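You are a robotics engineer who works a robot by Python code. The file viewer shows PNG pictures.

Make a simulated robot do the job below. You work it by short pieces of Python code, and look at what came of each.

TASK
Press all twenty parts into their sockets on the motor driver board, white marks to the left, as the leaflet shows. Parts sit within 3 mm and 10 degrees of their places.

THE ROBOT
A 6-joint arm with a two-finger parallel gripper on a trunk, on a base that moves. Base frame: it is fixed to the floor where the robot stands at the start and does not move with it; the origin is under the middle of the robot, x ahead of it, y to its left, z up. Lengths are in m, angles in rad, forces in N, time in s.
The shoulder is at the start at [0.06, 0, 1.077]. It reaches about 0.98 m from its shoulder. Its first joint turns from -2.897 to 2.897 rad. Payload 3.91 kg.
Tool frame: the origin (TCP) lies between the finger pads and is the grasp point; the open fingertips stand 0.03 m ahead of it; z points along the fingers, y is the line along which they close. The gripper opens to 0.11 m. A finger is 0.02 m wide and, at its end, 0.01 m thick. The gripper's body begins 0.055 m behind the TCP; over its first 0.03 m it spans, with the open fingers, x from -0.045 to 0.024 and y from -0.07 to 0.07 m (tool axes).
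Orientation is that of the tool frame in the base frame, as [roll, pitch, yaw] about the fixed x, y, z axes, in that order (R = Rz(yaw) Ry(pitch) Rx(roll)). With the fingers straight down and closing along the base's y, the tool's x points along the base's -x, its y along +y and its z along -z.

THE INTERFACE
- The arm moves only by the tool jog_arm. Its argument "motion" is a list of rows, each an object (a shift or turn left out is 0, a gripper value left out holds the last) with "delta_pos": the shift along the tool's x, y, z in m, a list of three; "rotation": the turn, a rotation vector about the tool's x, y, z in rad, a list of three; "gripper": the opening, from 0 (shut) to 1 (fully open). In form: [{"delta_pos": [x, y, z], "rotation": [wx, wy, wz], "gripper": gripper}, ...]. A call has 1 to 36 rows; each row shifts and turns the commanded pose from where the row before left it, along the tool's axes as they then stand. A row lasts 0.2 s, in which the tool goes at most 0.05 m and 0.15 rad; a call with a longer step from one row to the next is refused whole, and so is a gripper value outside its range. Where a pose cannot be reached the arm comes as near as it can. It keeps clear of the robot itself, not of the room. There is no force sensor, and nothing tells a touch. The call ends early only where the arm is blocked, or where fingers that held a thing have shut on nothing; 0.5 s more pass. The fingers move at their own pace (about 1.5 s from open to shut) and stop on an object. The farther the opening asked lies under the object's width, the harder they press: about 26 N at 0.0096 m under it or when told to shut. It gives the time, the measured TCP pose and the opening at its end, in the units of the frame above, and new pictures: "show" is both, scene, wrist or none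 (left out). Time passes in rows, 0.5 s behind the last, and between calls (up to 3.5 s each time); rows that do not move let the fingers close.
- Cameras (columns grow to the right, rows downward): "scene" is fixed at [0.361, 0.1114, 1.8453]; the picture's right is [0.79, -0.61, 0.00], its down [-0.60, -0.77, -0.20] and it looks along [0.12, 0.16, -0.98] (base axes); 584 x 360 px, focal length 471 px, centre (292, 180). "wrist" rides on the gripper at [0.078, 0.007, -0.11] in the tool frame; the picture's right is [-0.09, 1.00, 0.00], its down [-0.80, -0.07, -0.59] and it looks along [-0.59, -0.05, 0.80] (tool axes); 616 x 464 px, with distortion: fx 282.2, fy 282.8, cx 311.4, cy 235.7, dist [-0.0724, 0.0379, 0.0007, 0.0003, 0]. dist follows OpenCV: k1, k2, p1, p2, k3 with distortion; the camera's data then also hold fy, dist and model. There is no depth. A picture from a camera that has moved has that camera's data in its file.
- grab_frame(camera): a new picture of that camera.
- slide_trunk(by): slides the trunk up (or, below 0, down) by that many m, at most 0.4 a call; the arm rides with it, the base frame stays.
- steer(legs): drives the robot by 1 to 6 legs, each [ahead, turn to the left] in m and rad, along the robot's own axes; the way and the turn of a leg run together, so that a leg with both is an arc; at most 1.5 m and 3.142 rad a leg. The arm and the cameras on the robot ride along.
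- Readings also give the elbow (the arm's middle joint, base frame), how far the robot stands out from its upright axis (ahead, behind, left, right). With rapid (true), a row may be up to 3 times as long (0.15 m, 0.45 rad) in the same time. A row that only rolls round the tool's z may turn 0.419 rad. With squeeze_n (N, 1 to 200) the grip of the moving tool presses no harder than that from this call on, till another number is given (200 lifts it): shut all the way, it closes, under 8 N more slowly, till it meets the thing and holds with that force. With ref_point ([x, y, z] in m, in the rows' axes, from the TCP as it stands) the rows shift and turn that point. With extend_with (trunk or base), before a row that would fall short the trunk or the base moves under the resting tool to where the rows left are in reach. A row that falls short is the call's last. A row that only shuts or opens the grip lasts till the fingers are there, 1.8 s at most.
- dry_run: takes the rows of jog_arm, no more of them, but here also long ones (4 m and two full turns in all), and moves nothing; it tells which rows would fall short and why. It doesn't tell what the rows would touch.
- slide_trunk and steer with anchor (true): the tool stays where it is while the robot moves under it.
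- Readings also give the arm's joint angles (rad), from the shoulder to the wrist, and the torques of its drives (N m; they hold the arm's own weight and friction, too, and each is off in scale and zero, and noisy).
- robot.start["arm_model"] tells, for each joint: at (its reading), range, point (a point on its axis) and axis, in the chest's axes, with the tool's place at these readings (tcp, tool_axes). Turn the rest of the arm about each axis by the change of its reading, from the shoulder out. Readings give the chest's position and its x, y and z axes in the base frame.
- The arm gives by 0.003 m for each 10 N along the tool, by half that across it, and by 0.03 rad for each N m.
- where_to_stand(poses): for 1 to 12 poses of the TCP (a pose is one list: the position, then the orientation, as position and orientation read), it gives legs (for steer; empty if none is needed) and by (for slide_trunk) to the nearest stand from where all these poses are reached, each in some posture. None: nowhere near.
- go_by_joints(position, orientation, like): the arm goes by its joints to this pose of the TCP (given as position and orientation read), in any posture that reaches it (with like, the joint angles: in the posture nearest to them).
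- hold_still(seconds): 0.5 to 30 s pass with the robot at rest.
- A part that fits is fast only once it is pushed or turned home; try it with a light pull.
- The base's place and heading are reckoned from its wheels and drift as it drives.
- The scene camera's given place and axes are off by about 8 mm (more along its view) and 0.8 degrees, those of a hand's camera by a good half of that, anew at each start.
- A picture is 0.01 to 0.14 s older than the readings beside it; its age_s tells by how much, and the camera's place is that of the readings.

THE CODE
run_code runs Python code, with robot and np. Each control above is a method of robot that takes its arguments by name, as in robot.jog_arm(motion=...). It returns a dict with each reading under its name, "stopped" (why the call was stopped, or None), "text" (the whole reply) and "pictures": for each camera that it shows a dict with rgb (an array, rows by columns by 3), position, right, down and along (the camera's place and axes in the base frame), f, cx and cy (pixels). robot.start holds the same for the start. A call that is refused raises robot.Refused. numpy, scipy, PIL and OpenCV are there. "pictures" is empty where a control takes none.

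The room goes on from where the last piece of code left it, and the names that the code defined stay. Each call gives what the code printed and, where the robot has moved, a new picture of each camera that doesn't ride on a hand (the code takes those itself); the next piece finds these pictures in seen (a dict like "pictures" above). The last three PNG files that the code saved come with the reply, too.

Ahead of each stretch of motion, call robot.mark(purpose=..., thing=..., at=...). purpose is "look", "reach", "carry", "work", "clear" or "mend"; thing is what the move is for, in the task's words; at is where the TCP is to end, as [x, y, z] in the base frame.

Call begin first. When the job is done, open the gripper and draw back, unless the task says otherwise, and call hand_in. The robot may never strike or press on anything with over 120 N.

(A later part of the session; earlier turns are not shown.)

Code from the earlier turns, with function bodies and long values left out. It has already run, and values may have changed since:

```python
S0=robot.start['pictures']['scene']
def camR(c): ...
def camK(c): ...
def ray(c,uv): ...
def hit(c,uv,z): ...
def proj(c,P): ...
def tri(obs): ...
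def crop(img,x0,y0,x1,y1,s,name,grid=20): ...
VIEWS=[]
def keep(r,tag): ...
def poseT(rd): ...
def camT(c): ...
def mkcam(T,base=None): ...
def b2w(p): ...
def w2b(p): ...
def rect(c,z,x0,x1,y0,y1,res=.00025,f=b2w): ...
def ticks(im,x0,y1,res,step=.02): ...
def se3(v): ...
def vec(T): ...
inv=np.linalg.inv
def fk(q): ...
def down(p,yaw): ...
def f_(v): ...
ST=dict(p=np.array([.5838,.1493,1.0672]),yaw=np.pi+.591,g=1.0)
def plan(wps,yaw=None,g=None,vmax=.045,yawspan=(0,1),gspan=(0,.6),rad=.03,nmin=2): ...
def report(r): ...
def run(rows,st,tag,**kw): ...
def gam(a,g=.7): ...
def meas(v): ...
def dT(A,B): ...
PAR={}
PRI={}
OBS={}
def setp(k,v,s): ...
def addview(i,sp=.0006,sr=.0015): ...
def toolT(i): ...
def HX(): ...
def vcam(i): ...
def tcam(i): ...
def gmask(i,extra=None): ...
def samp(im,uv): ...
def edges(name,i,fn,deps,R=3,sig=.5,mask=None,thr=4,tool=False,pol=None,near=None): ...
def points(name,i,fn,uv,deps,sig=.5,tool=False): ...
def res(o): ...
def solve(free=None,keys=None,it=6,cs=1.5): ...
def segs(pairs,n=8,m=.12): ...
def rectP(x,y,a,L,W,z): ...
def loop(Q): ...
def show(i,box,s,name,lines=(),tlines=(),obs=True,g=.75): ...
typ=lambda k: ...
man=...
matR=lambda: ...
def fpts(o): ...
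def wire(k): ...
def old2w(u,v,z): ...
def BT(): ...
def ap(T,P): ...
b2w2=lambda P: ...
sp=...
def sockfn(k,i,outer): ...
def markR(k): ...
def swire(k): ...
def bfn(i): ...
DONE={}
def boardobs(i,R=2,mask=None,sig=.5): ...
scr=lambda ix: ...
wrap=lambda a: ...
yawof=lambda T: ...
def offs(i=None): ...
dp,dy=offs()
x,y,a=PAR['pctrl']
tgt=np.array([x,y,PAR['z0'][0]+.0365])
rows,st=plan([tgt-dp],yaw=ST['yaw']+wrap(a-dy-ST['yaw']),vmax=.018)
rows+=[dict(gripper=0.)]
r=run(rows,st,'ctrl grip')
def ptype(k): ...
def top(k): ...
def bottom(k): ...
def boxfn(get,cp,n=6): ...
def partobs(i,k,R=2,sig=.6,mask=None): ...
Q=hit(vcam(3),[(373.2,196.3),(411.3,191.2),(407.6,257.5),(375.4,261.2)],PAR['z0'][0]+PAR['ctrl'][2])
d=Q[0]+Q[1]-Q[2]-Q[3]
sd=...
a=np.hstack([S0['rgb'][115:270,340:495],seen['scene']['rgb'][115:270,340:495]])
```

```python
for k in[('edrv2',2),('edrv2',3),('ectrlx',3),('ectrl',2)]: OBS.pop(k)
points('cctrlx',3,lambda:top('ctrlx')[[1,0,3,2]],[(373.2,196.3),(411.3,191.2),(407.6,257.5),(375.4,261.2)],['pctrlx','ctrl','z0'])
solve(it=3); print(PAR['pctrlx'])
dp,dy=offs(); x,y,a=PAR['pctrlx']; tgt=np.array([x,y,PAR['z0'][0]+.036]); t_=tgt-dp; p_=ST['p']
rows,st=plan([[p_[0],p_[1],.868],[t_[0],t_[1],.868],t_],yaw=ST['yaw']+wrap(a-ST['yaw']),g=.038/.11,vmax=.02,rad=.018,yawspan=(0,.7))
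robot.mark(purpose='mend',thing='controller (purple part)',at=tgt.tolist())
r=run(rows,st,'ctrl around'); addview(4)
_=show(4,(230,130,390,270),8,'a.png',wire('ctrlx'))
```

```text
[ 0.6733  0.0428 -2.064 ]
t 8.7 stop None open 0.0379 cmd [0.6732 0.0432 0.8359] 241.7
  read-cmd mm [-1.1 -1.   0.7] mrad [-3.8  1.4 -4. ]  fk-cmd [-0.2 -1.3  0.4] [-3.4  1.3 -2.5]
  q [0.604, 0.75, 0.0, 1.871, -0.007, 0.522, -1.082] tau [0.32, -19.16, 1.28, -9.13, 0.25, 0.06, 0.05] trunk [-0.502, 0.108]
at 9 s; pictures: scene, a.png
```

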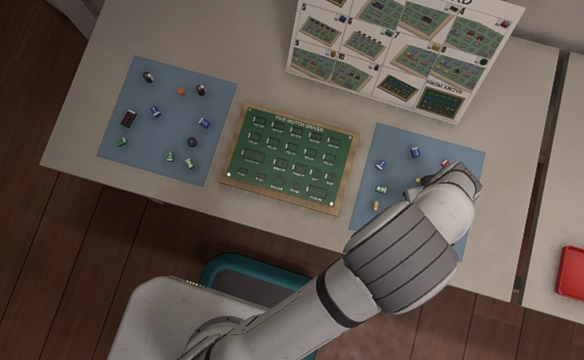

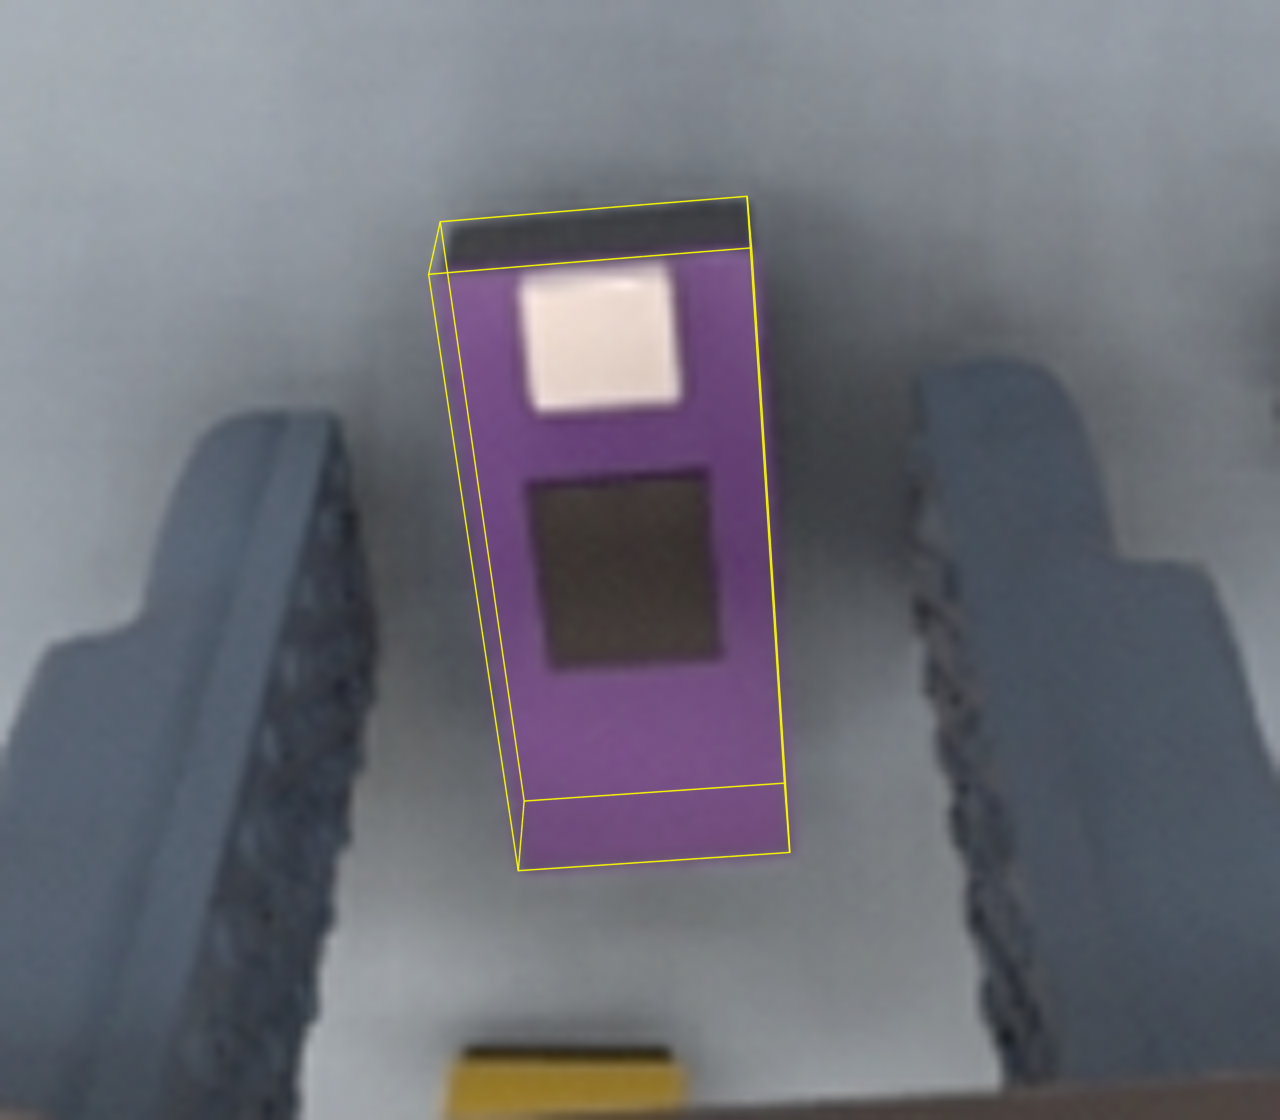

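```python
robot.mark(purpose='reach',thing='controller (purple part)',at=tgt.tolist())
r=run([dict(gripper=0.)],dict(g=0.),'ctrl grip'); addview(5)
_=show(5,(230,130,390,270),8,'a.png',wire('ctrlx'))
```

```text
t 9.5 stop None open 0.0194 cmd [0.6732 0.0432 0.8359] 241.7
  read-cmd mm [-1.  -1.   0.6] mrad [-3.4  0.   4. ]  fk-cmd [-0.2 -1.3  0.4] [-3.4  1.3  4.5]
  q [0.604, 0.75, 0.0, 1.871, -0.007, 0.522, -1.089] tau [0.17, -18.95, 1.26, -9.41, 0.15, 0.13, 0.1] trunk [-0.502, 0.108]
at 10 s; pictures: scene, a.png
```

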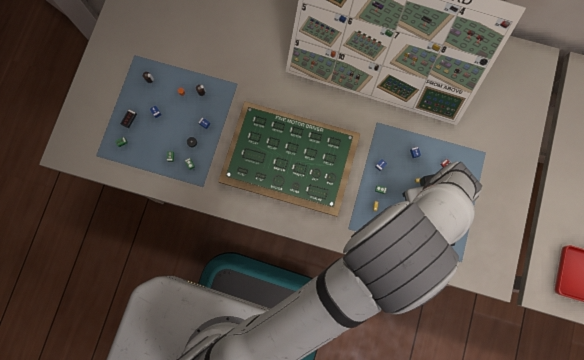

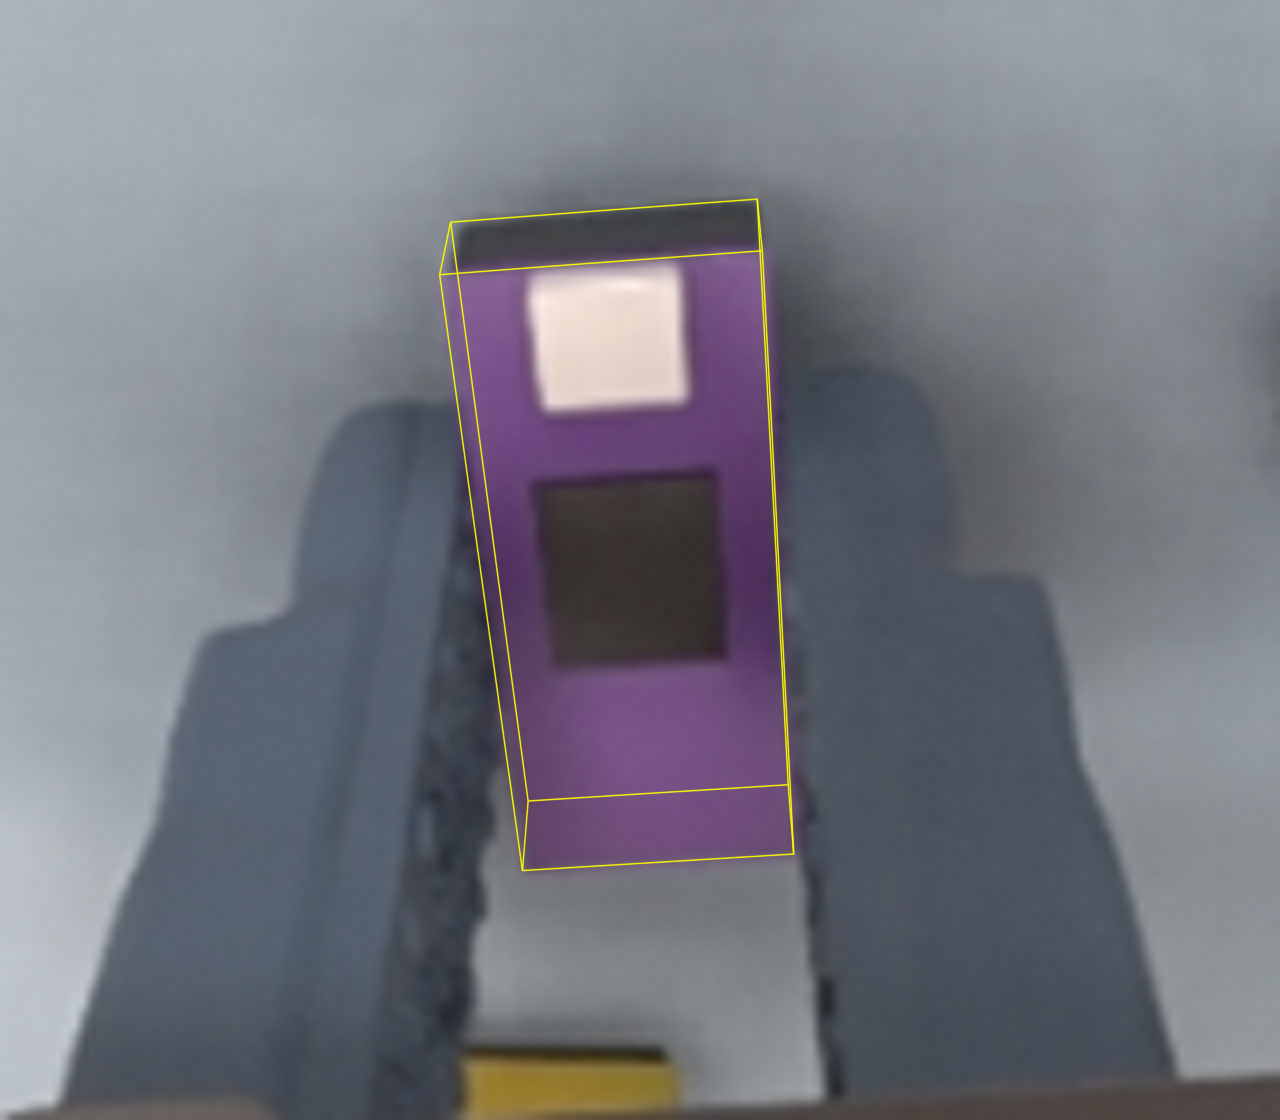

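```python
def sock(k): return b2w2([*PAR['s'+k],0])
s=sock('ctrl'); p_=ST['p']
rows,st=plan([[p_[0],p_[1],.905],[s[0],s[1],.905],[s[0],s[1],.877]],yaw=PAR['B'][2]+np.pi,yawspan=(.08,.95))
print(len(rows),robot.dry_run(motion=rows)['text'])
robot.mark(purpose='carry',thing='controller (purple part)',at=[s[0],s[1],s[2]+.036])
r=run(rows,st,'ctrl over socket'); addview(6)
_=show(6,(0,0,616,300),3,'a.png',sum([swire(k) for k in sp],[]))
_=show(6,(230,130,390,270),8,'b.png')
```

```text
19 every row is in reach
t 13.6 stop None open 0.0193 cmd [0.4488 0.3588 0.877 ] 125.4
  read-cmd mm [-1.1 -1.4 -0.7] mrad [1.3 1.6 3.6]  fk-cmd [-0.6 -1.5 -0. ] [0.6 2.4 2.7]
  q [-0.22, 0.532, 0.0, 2.178, 0.005, 0.433, 1.756] tau [-0.01, -15.85, 1.38, -8.27, 0.17, 0.06, 0.04] trunk [-0.502, 0.108]
at 14 s; pictures: scene, a.png, b.png
```

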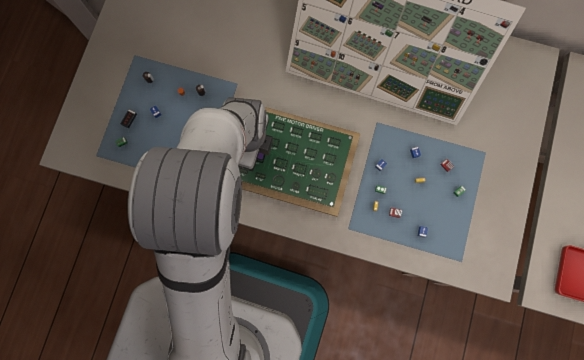

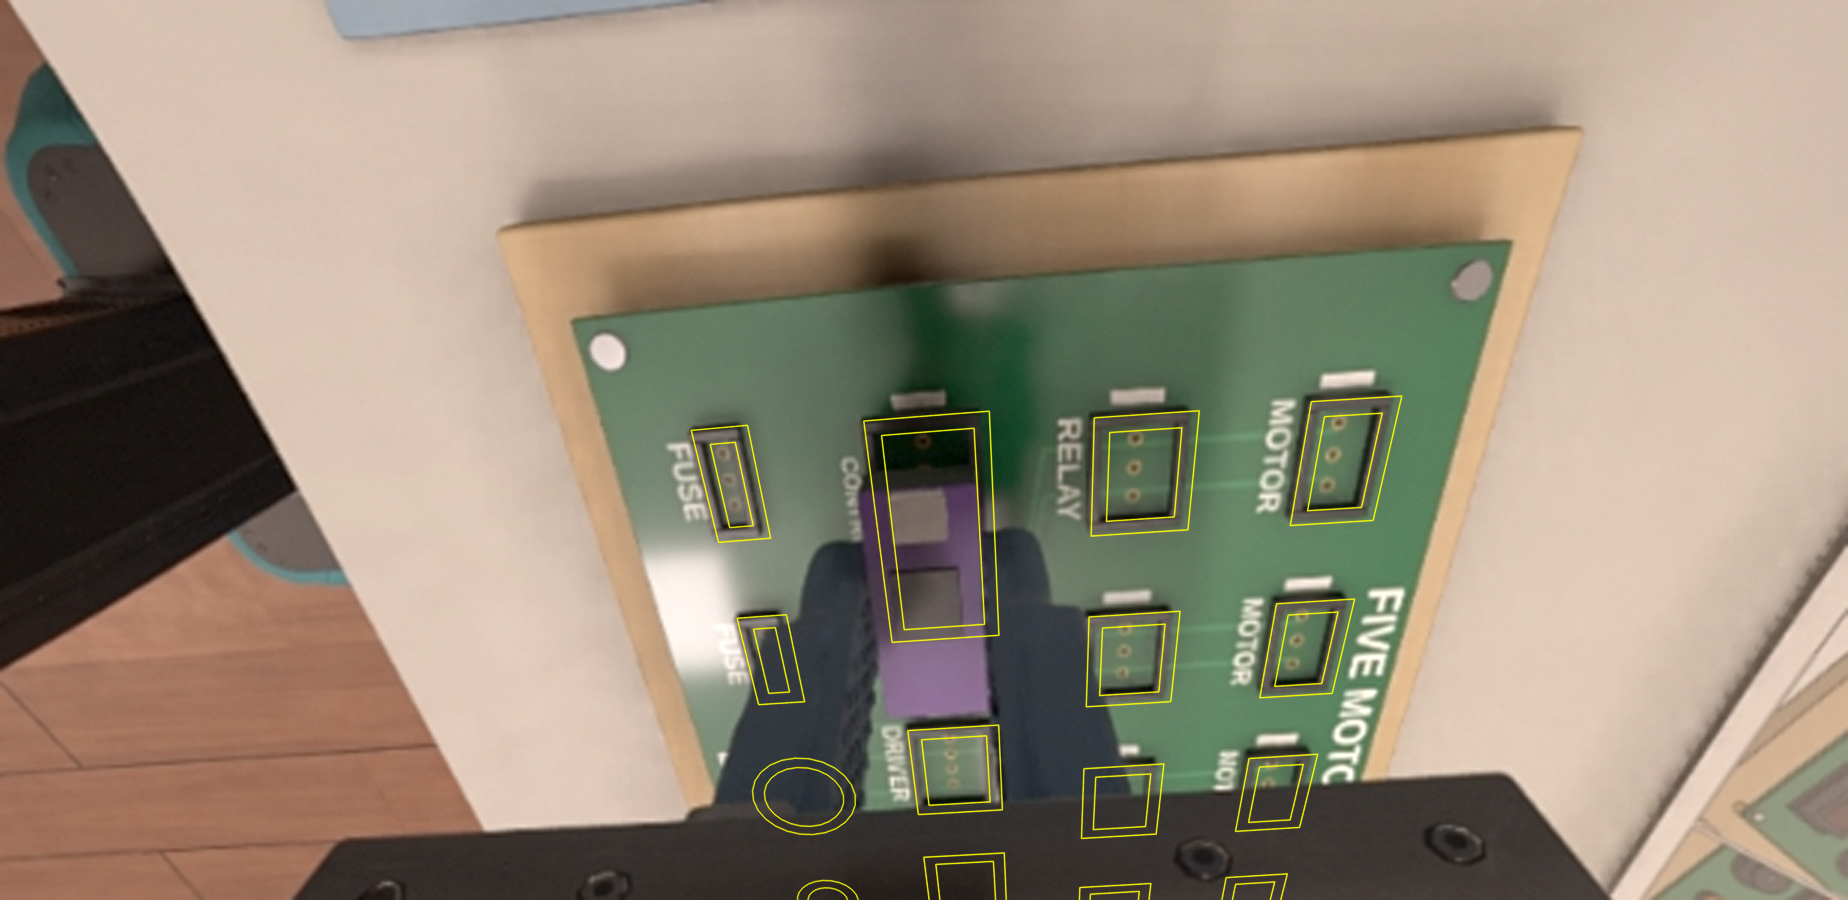

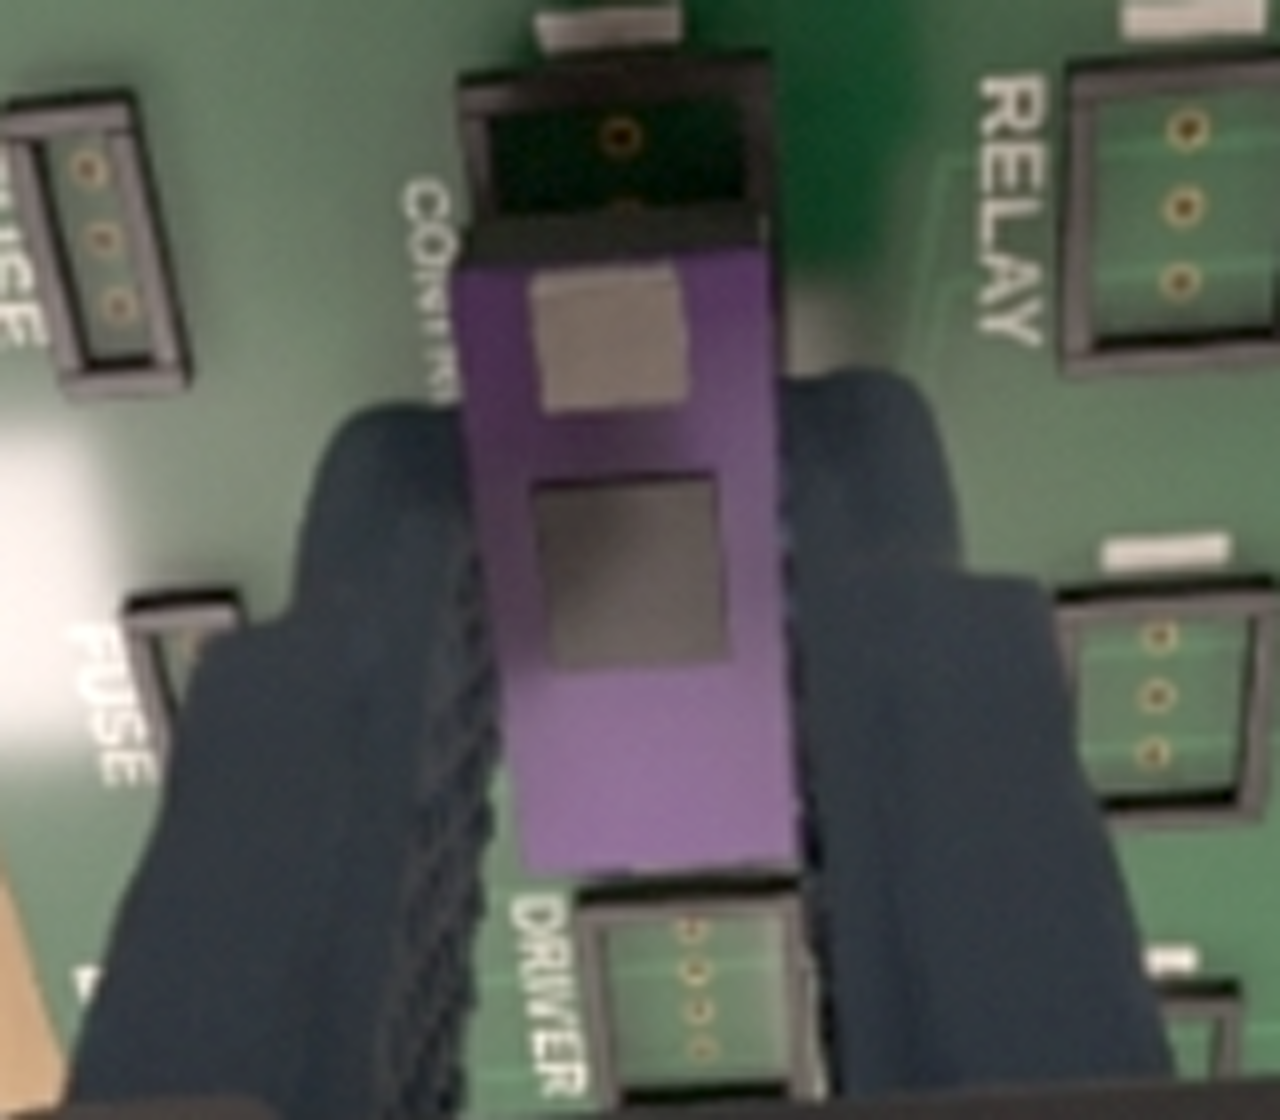

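```python
NOM=dict(ctrl=.046,rel=.021,term=.022,drv=.024,disp=.040,cap=.018)
def markR(k): return rectP(PAR['s'+k][0]-PAR['m'+typ(k)][0],PAR['s'+k][1],0,*PAR['mk'],0)
setp('mk',[.003,.011],.001)
for t_,L in NOM.items(): setp('m'+t_,[L/2+.0045],.001)
setp('rim',[.0022,.003],[.0005,.0005])
HELD={}
def heldbox(i,k):
    d=PAR[ptype(k)]; x,y,a,zb=PAR['h'+k]   # zb: tool z of the foot's underside
    return rectP(x,y,a,d[0],-d[1],zb-d[2]),rectP(x,y,a,d[0],-d[1],zb-PAR['pin'][0])
def placedbox(k,m=0):
    d=PAR[typ(k)]; return b2w2(rectP(*PAR['s'+k],np.pi,d[0]+m,d[1]+m,d[2]+(.007 if m and typ(k)=='drv' else 0))),b2w2(rectP(*PAR['s'+k],np.pi,d[0]+m,d[1]+m,0 if m else PAR['pin'][0]))
def occl(i):
    ex=[np.vstack(placedbox(k,.0005)) for k,j in DONE.items() if j<=i]
    if i in HELD:
        k=HELD[i]; d=PAR[ptype(k)]; x,y,a,zb=PAR['h'+k]
        ex.append(ap(toolT(i),np.vstack([rectP(x,y,a,d[0],d[1],z) for z in(zb-d[2]-(.007 if ptype(k)=='drv' else 0),zb-.003)])))
    return gmask(i,ex)
def boardobs(i,R=2,sig=.5):
    m=occl(i); far=toolT(i)[2,3]>1.
    cp=ap(inv(BT()),vcam(i)['position']); nn=np.array([[1,0],[0,1],[-1,0],[0,-1]]); use=nn@cp[:2]<np.tile(PAR['Bd'],2)/2+.03
    n=edges('Bedge',i,lambda:segs([e for e,f in zip(loop(b2w2(rectP(0,0,0,*PAR['Bd'],0))),use) if f],24,.03),['B','Bd'],R,sig,m,pol=(-1,.5,0))
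    for k in sp:
        if typ(k) in NOM and not far: n+=edges('m'+k,i,lambda k=k:tuple(np.vstack(z) for z in zip(segs(loop(b2w2(markR(k)))[0::2],4,.2),segs(loop(b2w2(markR(k)))[1::2],2,.42))),['B','s'+k,'m'+typ(k),'mk'],R,.3,m,pol=(1,.3,1),thr=6)
        if DONE.get(k,1e9)<=i: continue
        for outer in(0,1): n+=edges('s%s%d'%(k,outer),i,sockfn(k,i,outer),['B','s'+k,'S'+typ(k),'rim'],R,1. if far else sig,m,thr=2.5,pol=np.array([-.6,1,0])*(-1 if outer else 1))
    return n
setp('hctrlx',[0,0,0,.036],[.003,.0005,.01,.001]); HELD[6]='ctrlx'
points('scr',6,scr([2,3]),[(490.3,93),(202.3,117)],['B','scr'])
solve(['v6','B'],it=3)
for R in(2.5,1.5,1.2):
    for i in(0,1,2,6): boardobs(i,R)
    partobs(4,'ctrlx',R); edges('matR',4,matR,['matR','z0'],R,.7)
    for k in('rel_R3','fuse2','term_R1'): partobs(4,k,R)
    sd=solve(it=3)
def heldobs(i,k,R=2): return edges('h'+k,i,boxfn(lambda:heldbox(i,k),HX()[:3,3],8),['h'+k,ptype(k),'pin'],R,.5,np.ones((464,616),np.uint8),tool=True)
Tt=inv(toolT(4)); print('part in tool at grasp',ap(Tt,[*PAR['pctrlx'][:2],PAR['z0'][0]]))
zb=ap(Tt,[*PAR['pctrlx'][:2],PAR['z0'][0]])[2]; setp('hctrlx',[0,0,0,zb],[.003,.0005,.01,.0003])
for R in(2.5,1.5): heldobs(6,'ctrlx',R); solve(['hctrlx'],it=3)
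for k in sd:
    if k[0] in 'SBXrzvm' or k in('pin','ctrl','sctrl','fing'): print(k,PAR[k],sd[k])
print(PAR['hctrlx'])
def hwire(i,k): a,b=heldbox(i,k); return loop(a)+loop(b)+list(zip(a,b))
_=show(6,(210,110,480,270),7,'a.png',sum([swire(k) for k in sp],[]),hwire(6,'ctrlx'))
def err(i,k,s):
    h=PAR['h'+k]; f=ap(inv(BT())@toolT(i),[h[0],h[1],h[3]])-[*PAR['s'+s],0]; T=toolT(i)
    ea=(yawof(T)-h[2]-PAR['B'][2]+np.pi/2)%np.pi-np.pi/2
    print('foot - socket (board axes) mm',(f*1e3).round(2),'yaw deg',round(np.degrees(ea),2),'tilt',(T[:2,2]*1e3).round(1),'offs',(offs(i)[0]*1e3).round(2)); return BT()[:3,:3]@f,ea
e,ea=err(6,'ctrlx','ctrl')
```

```text
part in tool at grasp [-0.0011 -0.0005  0.0356]
B [ 0.5108  0.3077 -0.9515  0.8241] [0.0005 0.0004 0.0017 0.0009]
Bd [0.2507 0.1697] [0.0005 0.0003]
Sbuz [0.021] [0.0003]
Scap [0.0157] [0.0002]
Sctrl [0.0446 0.018 ] [0.0004 0.0003]
Sdisp [0.038  0.0183] [0.0004 0.0004]
Sdrv [0.0223 0.0164] [0.0003 0.0003]
Sfuse [0.0183 0.0052] [0.0002 0.0001]
Sled [0.0119] [0.0003]
Srel [0.0192 0.0144] [0.0001 0.0001]
Sterm [0.0204 0.0113] [0.0001 0.0001]
X [ 0.0006  0.0029  0.0007 -0.001   0.0039 -0.0053] [0.0003 0.0004 0.0009 0.0012 0.0014 0.0014]
ctrl [0.0462 0.02   0.0139] [0.0002 0.0001 0.0004]
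fing [0.0097 0.0005 0.03  ] [0.0001 0.0002 0.0005]
matR [ 0.6935  0.0704 -0.9487  0.2606  0.2601] [0.0004 0.0004 0.0017 0.0005 0.0005]
mctrl [0.0262] [0.0002]
mdrv [0.016] [0.0002]
mk [0.0026 0.0102] [0.0001 0.0001]
mrel [0.0143] [0.0001]
mterm [0.0149] [0.0001]
pin [0.005] [0.0003]
rel [0.0205 0.0157 0.0212] [0.0001 0.0001 0.0004]
rim [0.0026 0.003 ] [0.0001 0.0001]
sctrl [-0.0785 -0.0219] [0.0003 0.0001]
v0 [-0.0002  0.0015  0.0003  0.0044 -0.0007 -0.0013] [0.001  0.0009 0.0009 0.002  0.0027 0.0016]
v1 [-0.0002 -0.0005 -0.0008 -0.0007 -0.0005 -0.0003] [0.0004 0.0004 0.0004 0.0011 0.0012 0.0008]
v2 [ 0.0002  0.0007  0.0005 -0.0007 -0.0008 -0.0007] [0.0003 0.0003 0.0003 0.0011 0.0012 0.0008]
v3 [ 0.0001 -0.0001  0.0004  0.0006  0.0003 -0.0011] [0.0003 0.0003 0.0003 0.0011 0.0013 0.001 ]
v4 [ 0.      0.     -0.      0.0007  0.0007 -0.0003] [0.0003 0.0003 0.0003 0.001  0.0013 0.0009]
v6 [-0.0001  0.0002 -0.0001 -0.0003  0.0004  0.0016] [0.0005 0.0005 0.0004 0.0014 0.0014 0.001 ]
z0 [0.8007] [0.0009]
[-0.001  -0.0001  0.0051  0.0351]
foot - socket (board axes) mm [ 2.17 -0.32 17.87] yaw deg -0.31 tilt [-3.   1.7] offs [-0.93 -0.92  0.14]
at 14 s; pictures: a.png
```

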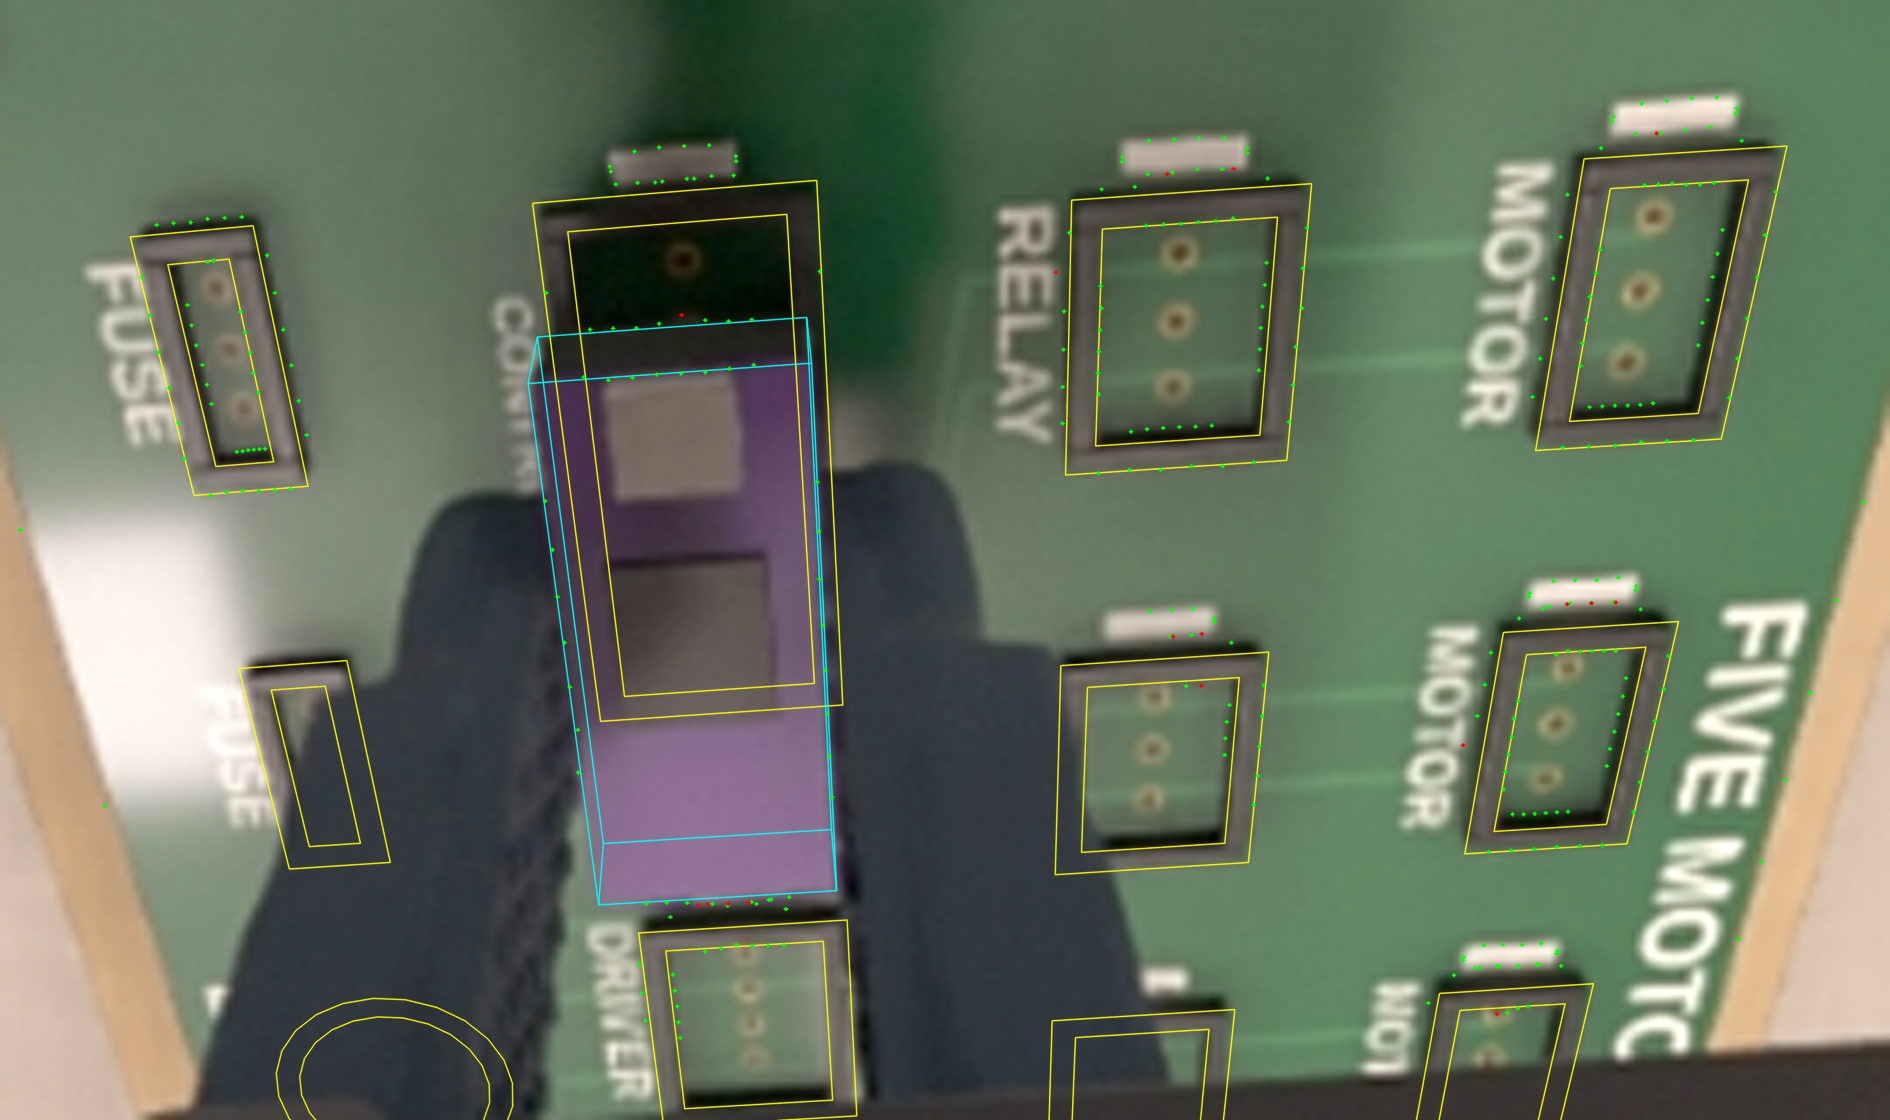

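```python
NS={'ctrl':(-78,-22),'drv_1':(-14,-22),'drv_2':(30,-22),'cap_1':(68,-22),'cap_2':(103,-22),'fuse_1':(-92,-62),'fuse_2':(-50,-62),'buz':(-8,-62),'led':(32,-62),'disp':(82,-62)}
for j in range(5): NS['rel_%d'%(j+1)]=(-88+44*j,20); NS['term_%d'%(j+1)]=(-88+44*j,60)
for t_,L in NOM.items(): setp('m'+t_,[L/2+.0039],.00007)
for t_,d_ in dict(ctrl=(46,20),rel=(21,16),term=(22,13),drv=(24,18),fuse=(20,7),disp=(40,20)).items(): setp('S'+t_,(np.array(d_)-1.7)*1e-3,.0001)
solve(it=3); print({k:((PAR['s'+k]*1e3-v).round(1)).tolist() for k,v in NS.items()})
for k,v in NS.items(): PRI['s'+k]=(np.array(v)*1e-3,np.ones(2)*.0003)
PRI['Bd']=(np.array([.25,.17]),np.ones(2)*.0003)
solve(it=3); boardobs(6,1.2); solve(it=3); print(PAR['B'],PAR['sctrl'],PAR['hctrlx'])
e,ea=err(6,'ctrlx','ctrl')
t_=ST['p']-e
rows,st=plan([[t_[0],t_[1],t_[2]+.009],t_],yaw=ST['yaw']-ea,vmax=.006,rad=.003,yawspan=(0,.5))
robot.mark(purpose='carry',thing='controller (purple part)',at=t_.tolist())
r=run(rows,st,'ctrl in')
def locate(k=None,full=False):
    i=len(VIEWS)-1; addview(i)
    if k: HELD[i]=k
    for R in(3,2,1.2): boardobs(i,R); solve(['v%d'%i],it=3)
    return i
i=locate('ctrlx'); e,ea=err(i,'ctrlx','ctrl')
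_=show(i,(210,110,480,270),7,'a.png',sum([swire(k) for k in sp],[]),hwire(i,'ctrlx'))
```

```text
{'ctrl': [-0.1, 0.1], 'drv_1': [-0.2, 0.3], 'drv_2': [-0.2, 0.4], 'cap_1': [-0.3, 0.5], 'cap_2': [-0.3, 0.5], 'fuse_1': [0.1, 0.1], 'fuse_2': [-0.5, 0.2], 'buz': [-0.3, 0.5], 'led': [-0.1, 0.4], 'disp': [-0.2, 0.7], 'rel_1': [-0.1, 0.2], 'term_1': [-0.1, 0.3], 'rel_2': [-0.2, 0.2], 'term_2': [-0.2, 0.2], 'rel_3': [-0.4, 0.3], 'term_3': [-0.3, 0.1], 'rel_4': [-0.3, 0.4], 'term_4': [-0.3, 0.2], 'rel_5': [-0.3, 0.5], 'term_5': [-0.5, 0.3]}
[ 0.5109  0.3081 -0.9501  0.8233] [-0.0779 -0.022 ] [-0.0009 -0.0001  0.0052  0.0355]
foot - socket (board axes) mm [ 1.29 -0.28 18.47] yaw deg -0.38 tilt [-2.7  2.2] offs [-1.05 -0.55  0.21]
t 15.0 stop None open 0.0193 cmd [0.4483 0.36   0.8585] 125.8
  read-cmd mm [-1.  -0.   0.6] mrad [-1.6  5.7 -3. ]  fk-cmd [ 0.1 -0.5  1. ] [-0.5  4.2 -4.8]
  q [-0.223, 0.576, 0.0, 2.171, 0.007, 0.398, 1.758] tau [-0.06, -15.85, 1.22, -10.3, 0.09, -0.38, 0.14] trunk [-0.502, 0.108]
foot - socket (board axes) mm [-0.32  0.45  0.96] yaw deg -0.26 tilt [-4.6 -0.3] offs [-0.86 -0.01  1.17]
at 15 s; pictures: scene, a.png
```

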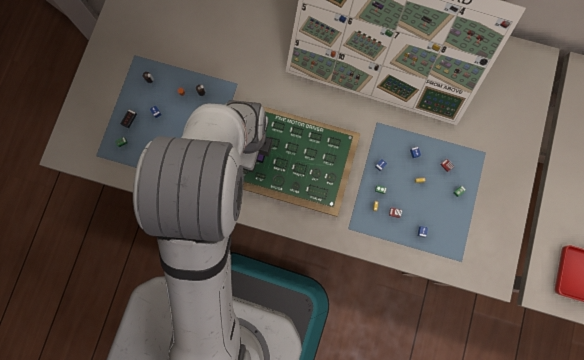

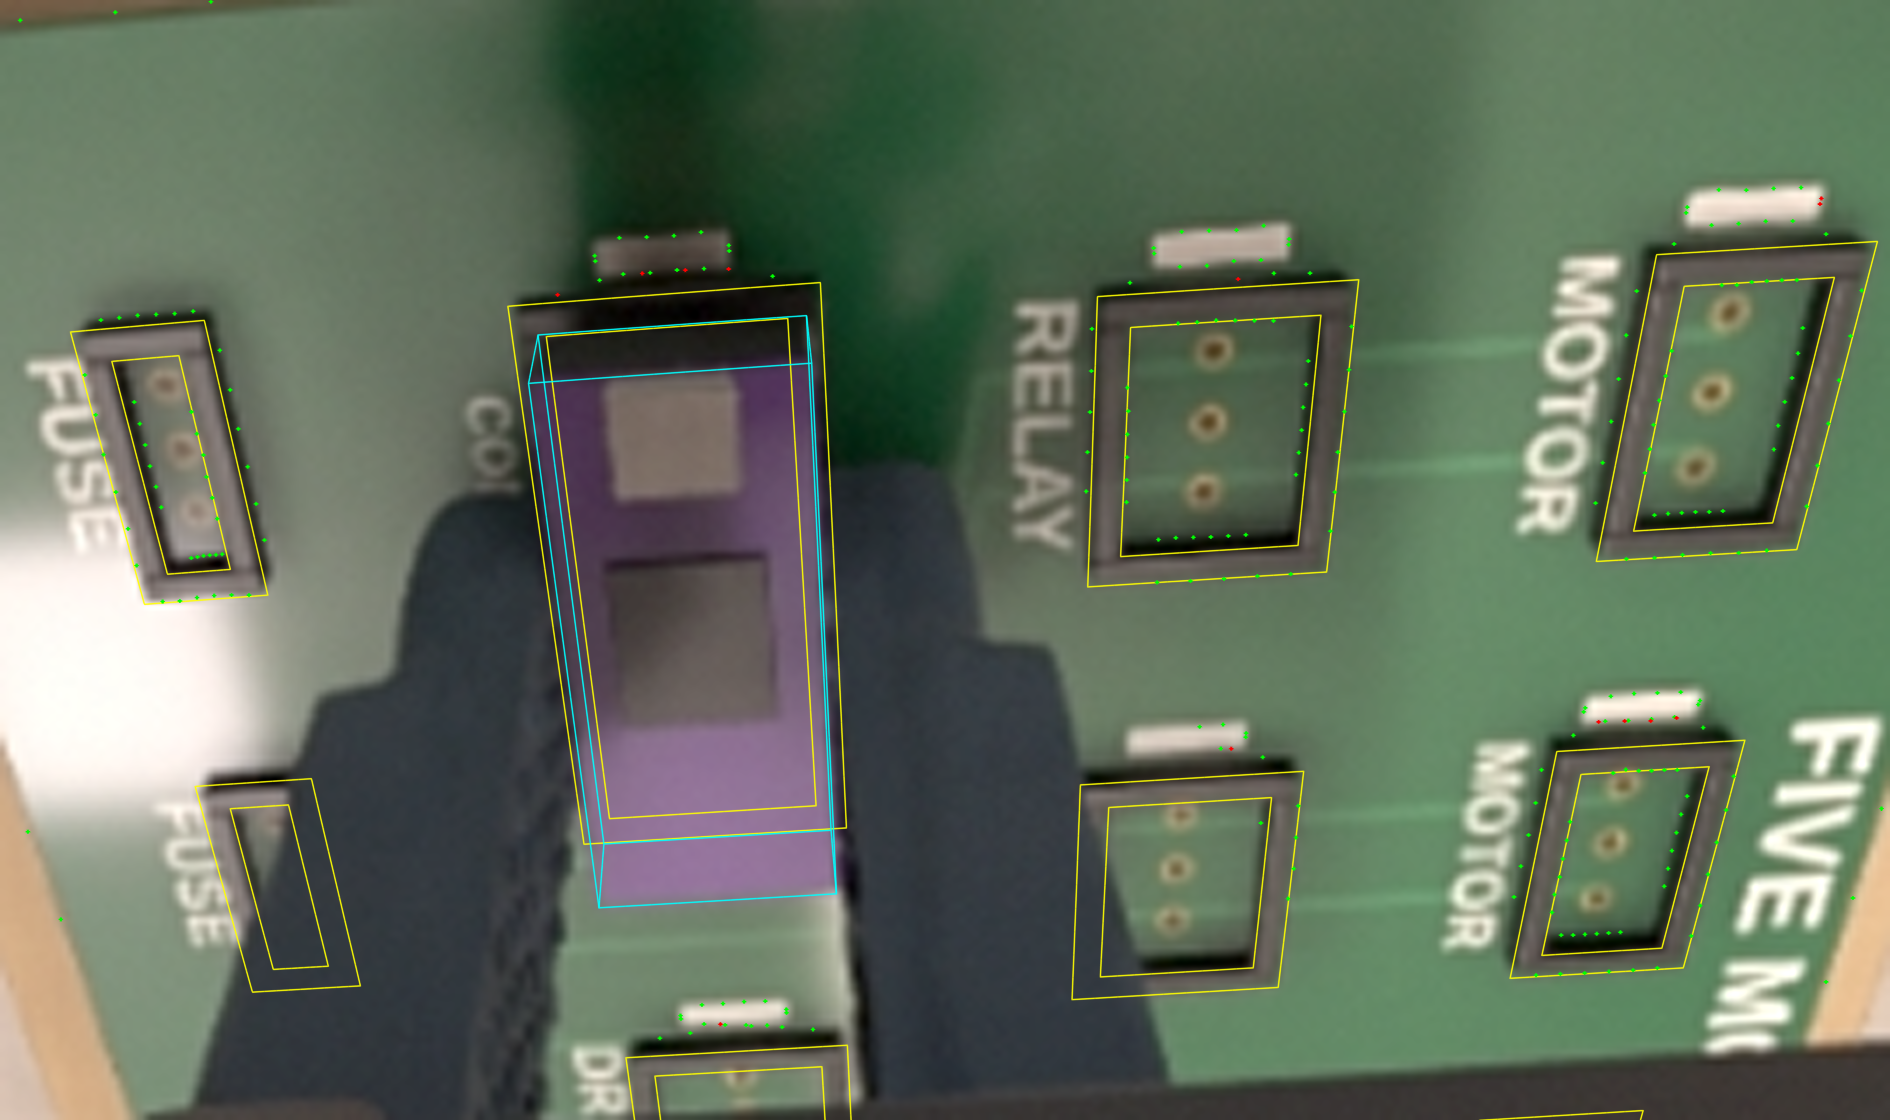

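```python
def dz(steps,tag,**kw):
    rows=[dict(delta_pos=[0,0,float(-s)]) for s in steps]
    return run(rows,dict(p=ST['p']+[0,0,sum(steps)]),tag,**kw)
robot.mark(purpose='work',thing='controller (purple part)',at=t_.tolist())
r=dz([-.002,-.002,-.001],'ctrl press')
i=locate('ctrlx'); e,ea=err(i,'ctrlx','ctrl')
_=show(i,(210,110,480,270),7,'a.png',sum([swire(k) for k in sp],[]),hwire(i,'ctrlx'))
```

```text
t 15.6 stop None open 0.0193 cmd [0.4483 0.36   0.8535] 125.8
  read-cmd mm [-1.4  0.2  7. ] mrad [-0.1  1.9 -4. ]  fk-cmd [ 0.6 -0.5  4.7] [-0.4  1.4 -5.2]
  q [-0.223, 0.579, 0.0, 2.171, 0.002, 0.393, 1.763] tau [0.07, -12.21, 1.34, -8.48, 0.29, -0.63, 0.01] trunk [-0.502, 0.108]
foot - socket (board axes) mm [-0.36  0.47  0.37] yaw deg -0.28 tilt [-1.7  0. ] offs [-0.88  0.03  5.59]
at 16 s; pictures: scene, a.png
```

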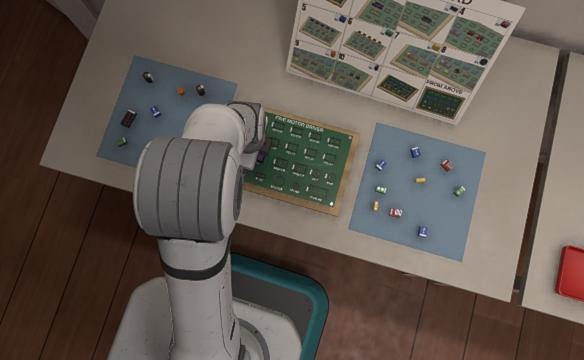

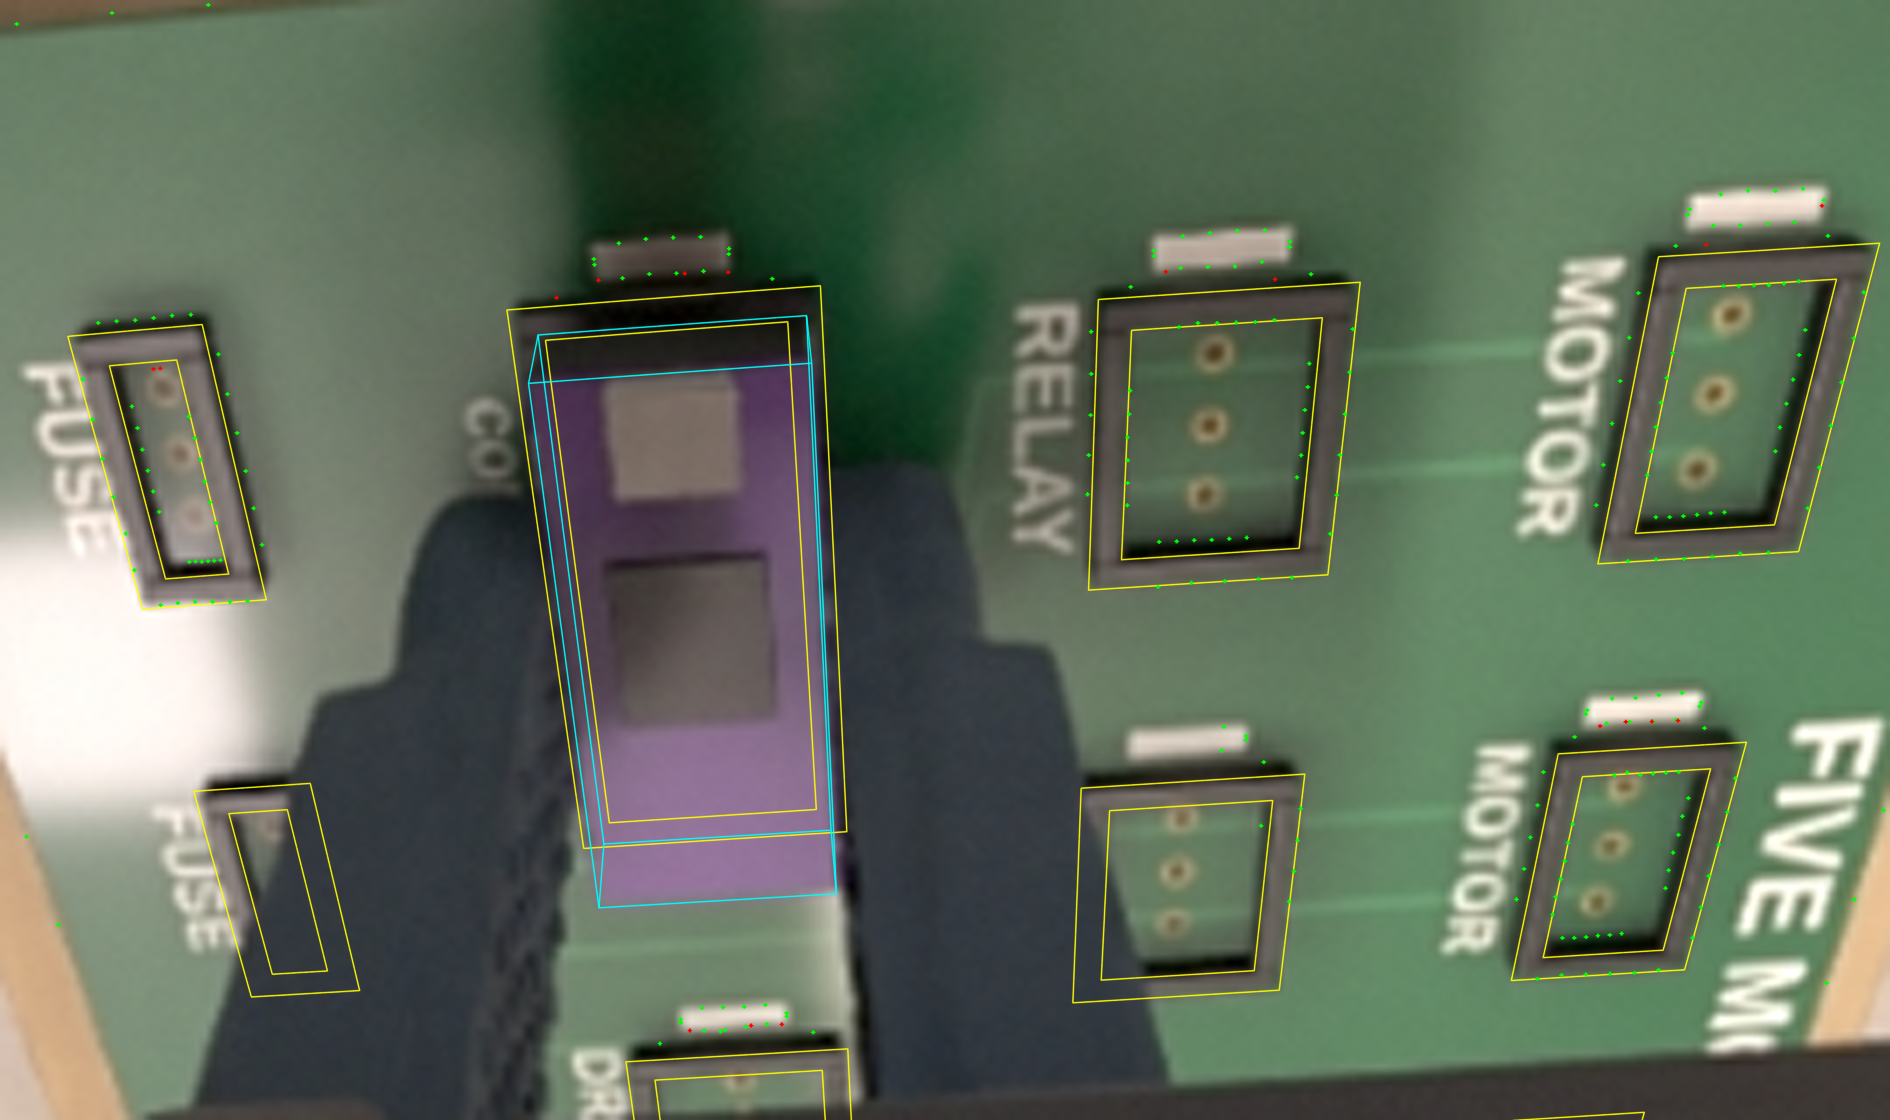

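```python
r=dz([.004,.0023,.001],'ctrl pull')
i=locate('ctrlx'); e,ea=err(i,'ctrlx','ctrl')
_=show(i,(210,110,480,270),5,'a.png',sum([swire(k) for k in sp],[]),hwire(i,'ctrlx'))
```

```text
t 16.6 stop None open 0.0193 cmd [0.4483 0.36   0.8608] 125.8
  read-cmd mm [-1.5 -0.1  1.6] mrad [ 0.3  4.7 -4. ]  fk-cmd [ 0.1 -0.7  0.4] [-1.7  4.3 -4. ]
  q [-0.223, 0.572, 0.0, 2.171, 0.005, 0.403, 1.759] tau [0.16, -16.51, 1.36, -9.61, 0.2, -0.29, 0.13] trunk [-0.502, 0.108]
foot - socket (board axes) mm [-0.69  0.92  3.13] yaw deg -0.27 tilt [-5.1 -0.3] offs [-0.69  0.56  1.04]
at 17 s; pictures: scene, a.png
```

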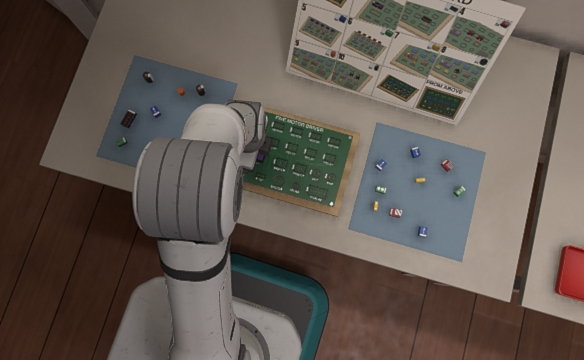

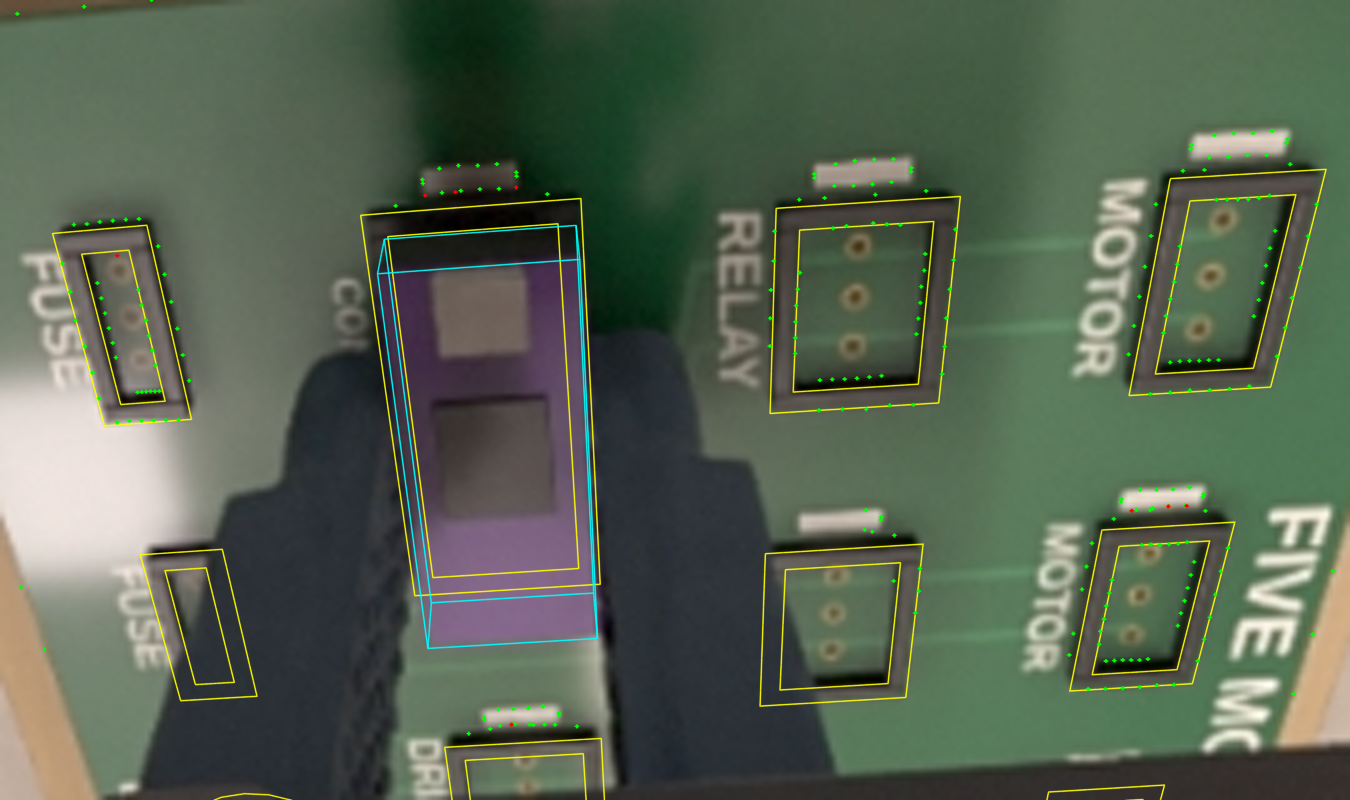

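```python
def force(r,r0):
    """rough contact force on the tool from the change of joint torques"""
    q=np.array(r['joint angles']); J=[]
    for j in(0,1,3,4,5):
        d=np.zeros(7); d[j]=1e-5; J.append((ap(fk(q+d),[0,0,.035])-ap(fk(q),[0,0,.035]))/1e-5)
    dt=(np.array(r['joint torques'])-r0['joint torques'])[[0,1,3,4,5]]
    return (np.linalg.lstsq(np.array(J),-dt,rcond=None)[0]@BT()[:3,:3]).round(1)
for j in(7,8,9): print(force(VIEWS[j]['rd'],VIEWS[6]['rd']))
robot.mark(purpose='mend',thing='controller (purple part)',at=t_.tolist())
t_=ST['p']-e*[1.1,1.1,1]
rows,st=plan([t_+[0,0,.014]],vmax=.006); r=run(rows,st,'ctrl clear'); r0=r
i=locate('ctrlx'); e,ea=err(i,'ctrlx','ctrl')
t_=ST['p']-e*[.5,.5,1]
rows,st=plan([t_+[0,0,.007],t_-[0,0,.009]],vmax=.004,rad=.003)
robot.mark(purpose='work',thing='controller (purple part)',at=t_.tolist())
r=run(rows,st,'ctrl press'); print(force(r,r0))
i=locate('ctrlx'); e,ea=err(i,'ctrlx','ctrl')
_=show(i,(210,110,480,270),7,'a.png',sum([swire(k) for k in sp],[]),hwire(i,'ctrlx'))
```

```text
[ 0.8 -3.7  2. ]
[ 0.6 -3.5 10.5]
[ 0.  -2.1 -0.4]
t 17.2 stop None open 0.0193 cmd [0.4479 0.3588 0.8717] 125.8
  read-cmd mm [-0.9  0.8 -0.4] mrad [-0.1  1.9 -5. ]  fk-cmd [ 0.   0.1 -0.1] [ 0.5  2.3 -3.9]
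  q [-0.223, 0.546, 0.0, 2.175, 0.005, 0.422, 1.759] tau [0.24, -15.13, 1.32, -8.9, 0.16, 0.16, 0.07] trunk [-0.502, 0.108]
foot - socket (board axes) mm [-0.56  0.64 13.36] yaw deg -0.3 tilt [-1.6  1.7] offs [-0.49  1.49  0.4 ]
t 19.1 stop None open 0.0192 cmd [0.4478 0.3584 0.8493] 125.8
  read-cmd mm [-0.2  1.7  9.9] mrad [ 0.2 -0.3 -5. ]  fk-cmd [0.9 0.4 8.5] [-0.4  1.4 -4.2]
  q [-0.222, 0.579, 0.0, 2.173, 0.002, 0.391, 1.761] tau [1.49, -7.42, 1.28, -4.61, -0.13, -0.33, 0.04] trunk [-0.502, 0.108]
[-3.2  0.8 17.7]
foot - socket (board axes) mm [0.13 0.17 0.34] yaw deg -0.29 tilt [-0.   1.6] offs [-0.38  1.07  9.74]
at 19 s; pictures: scene, a.png
```

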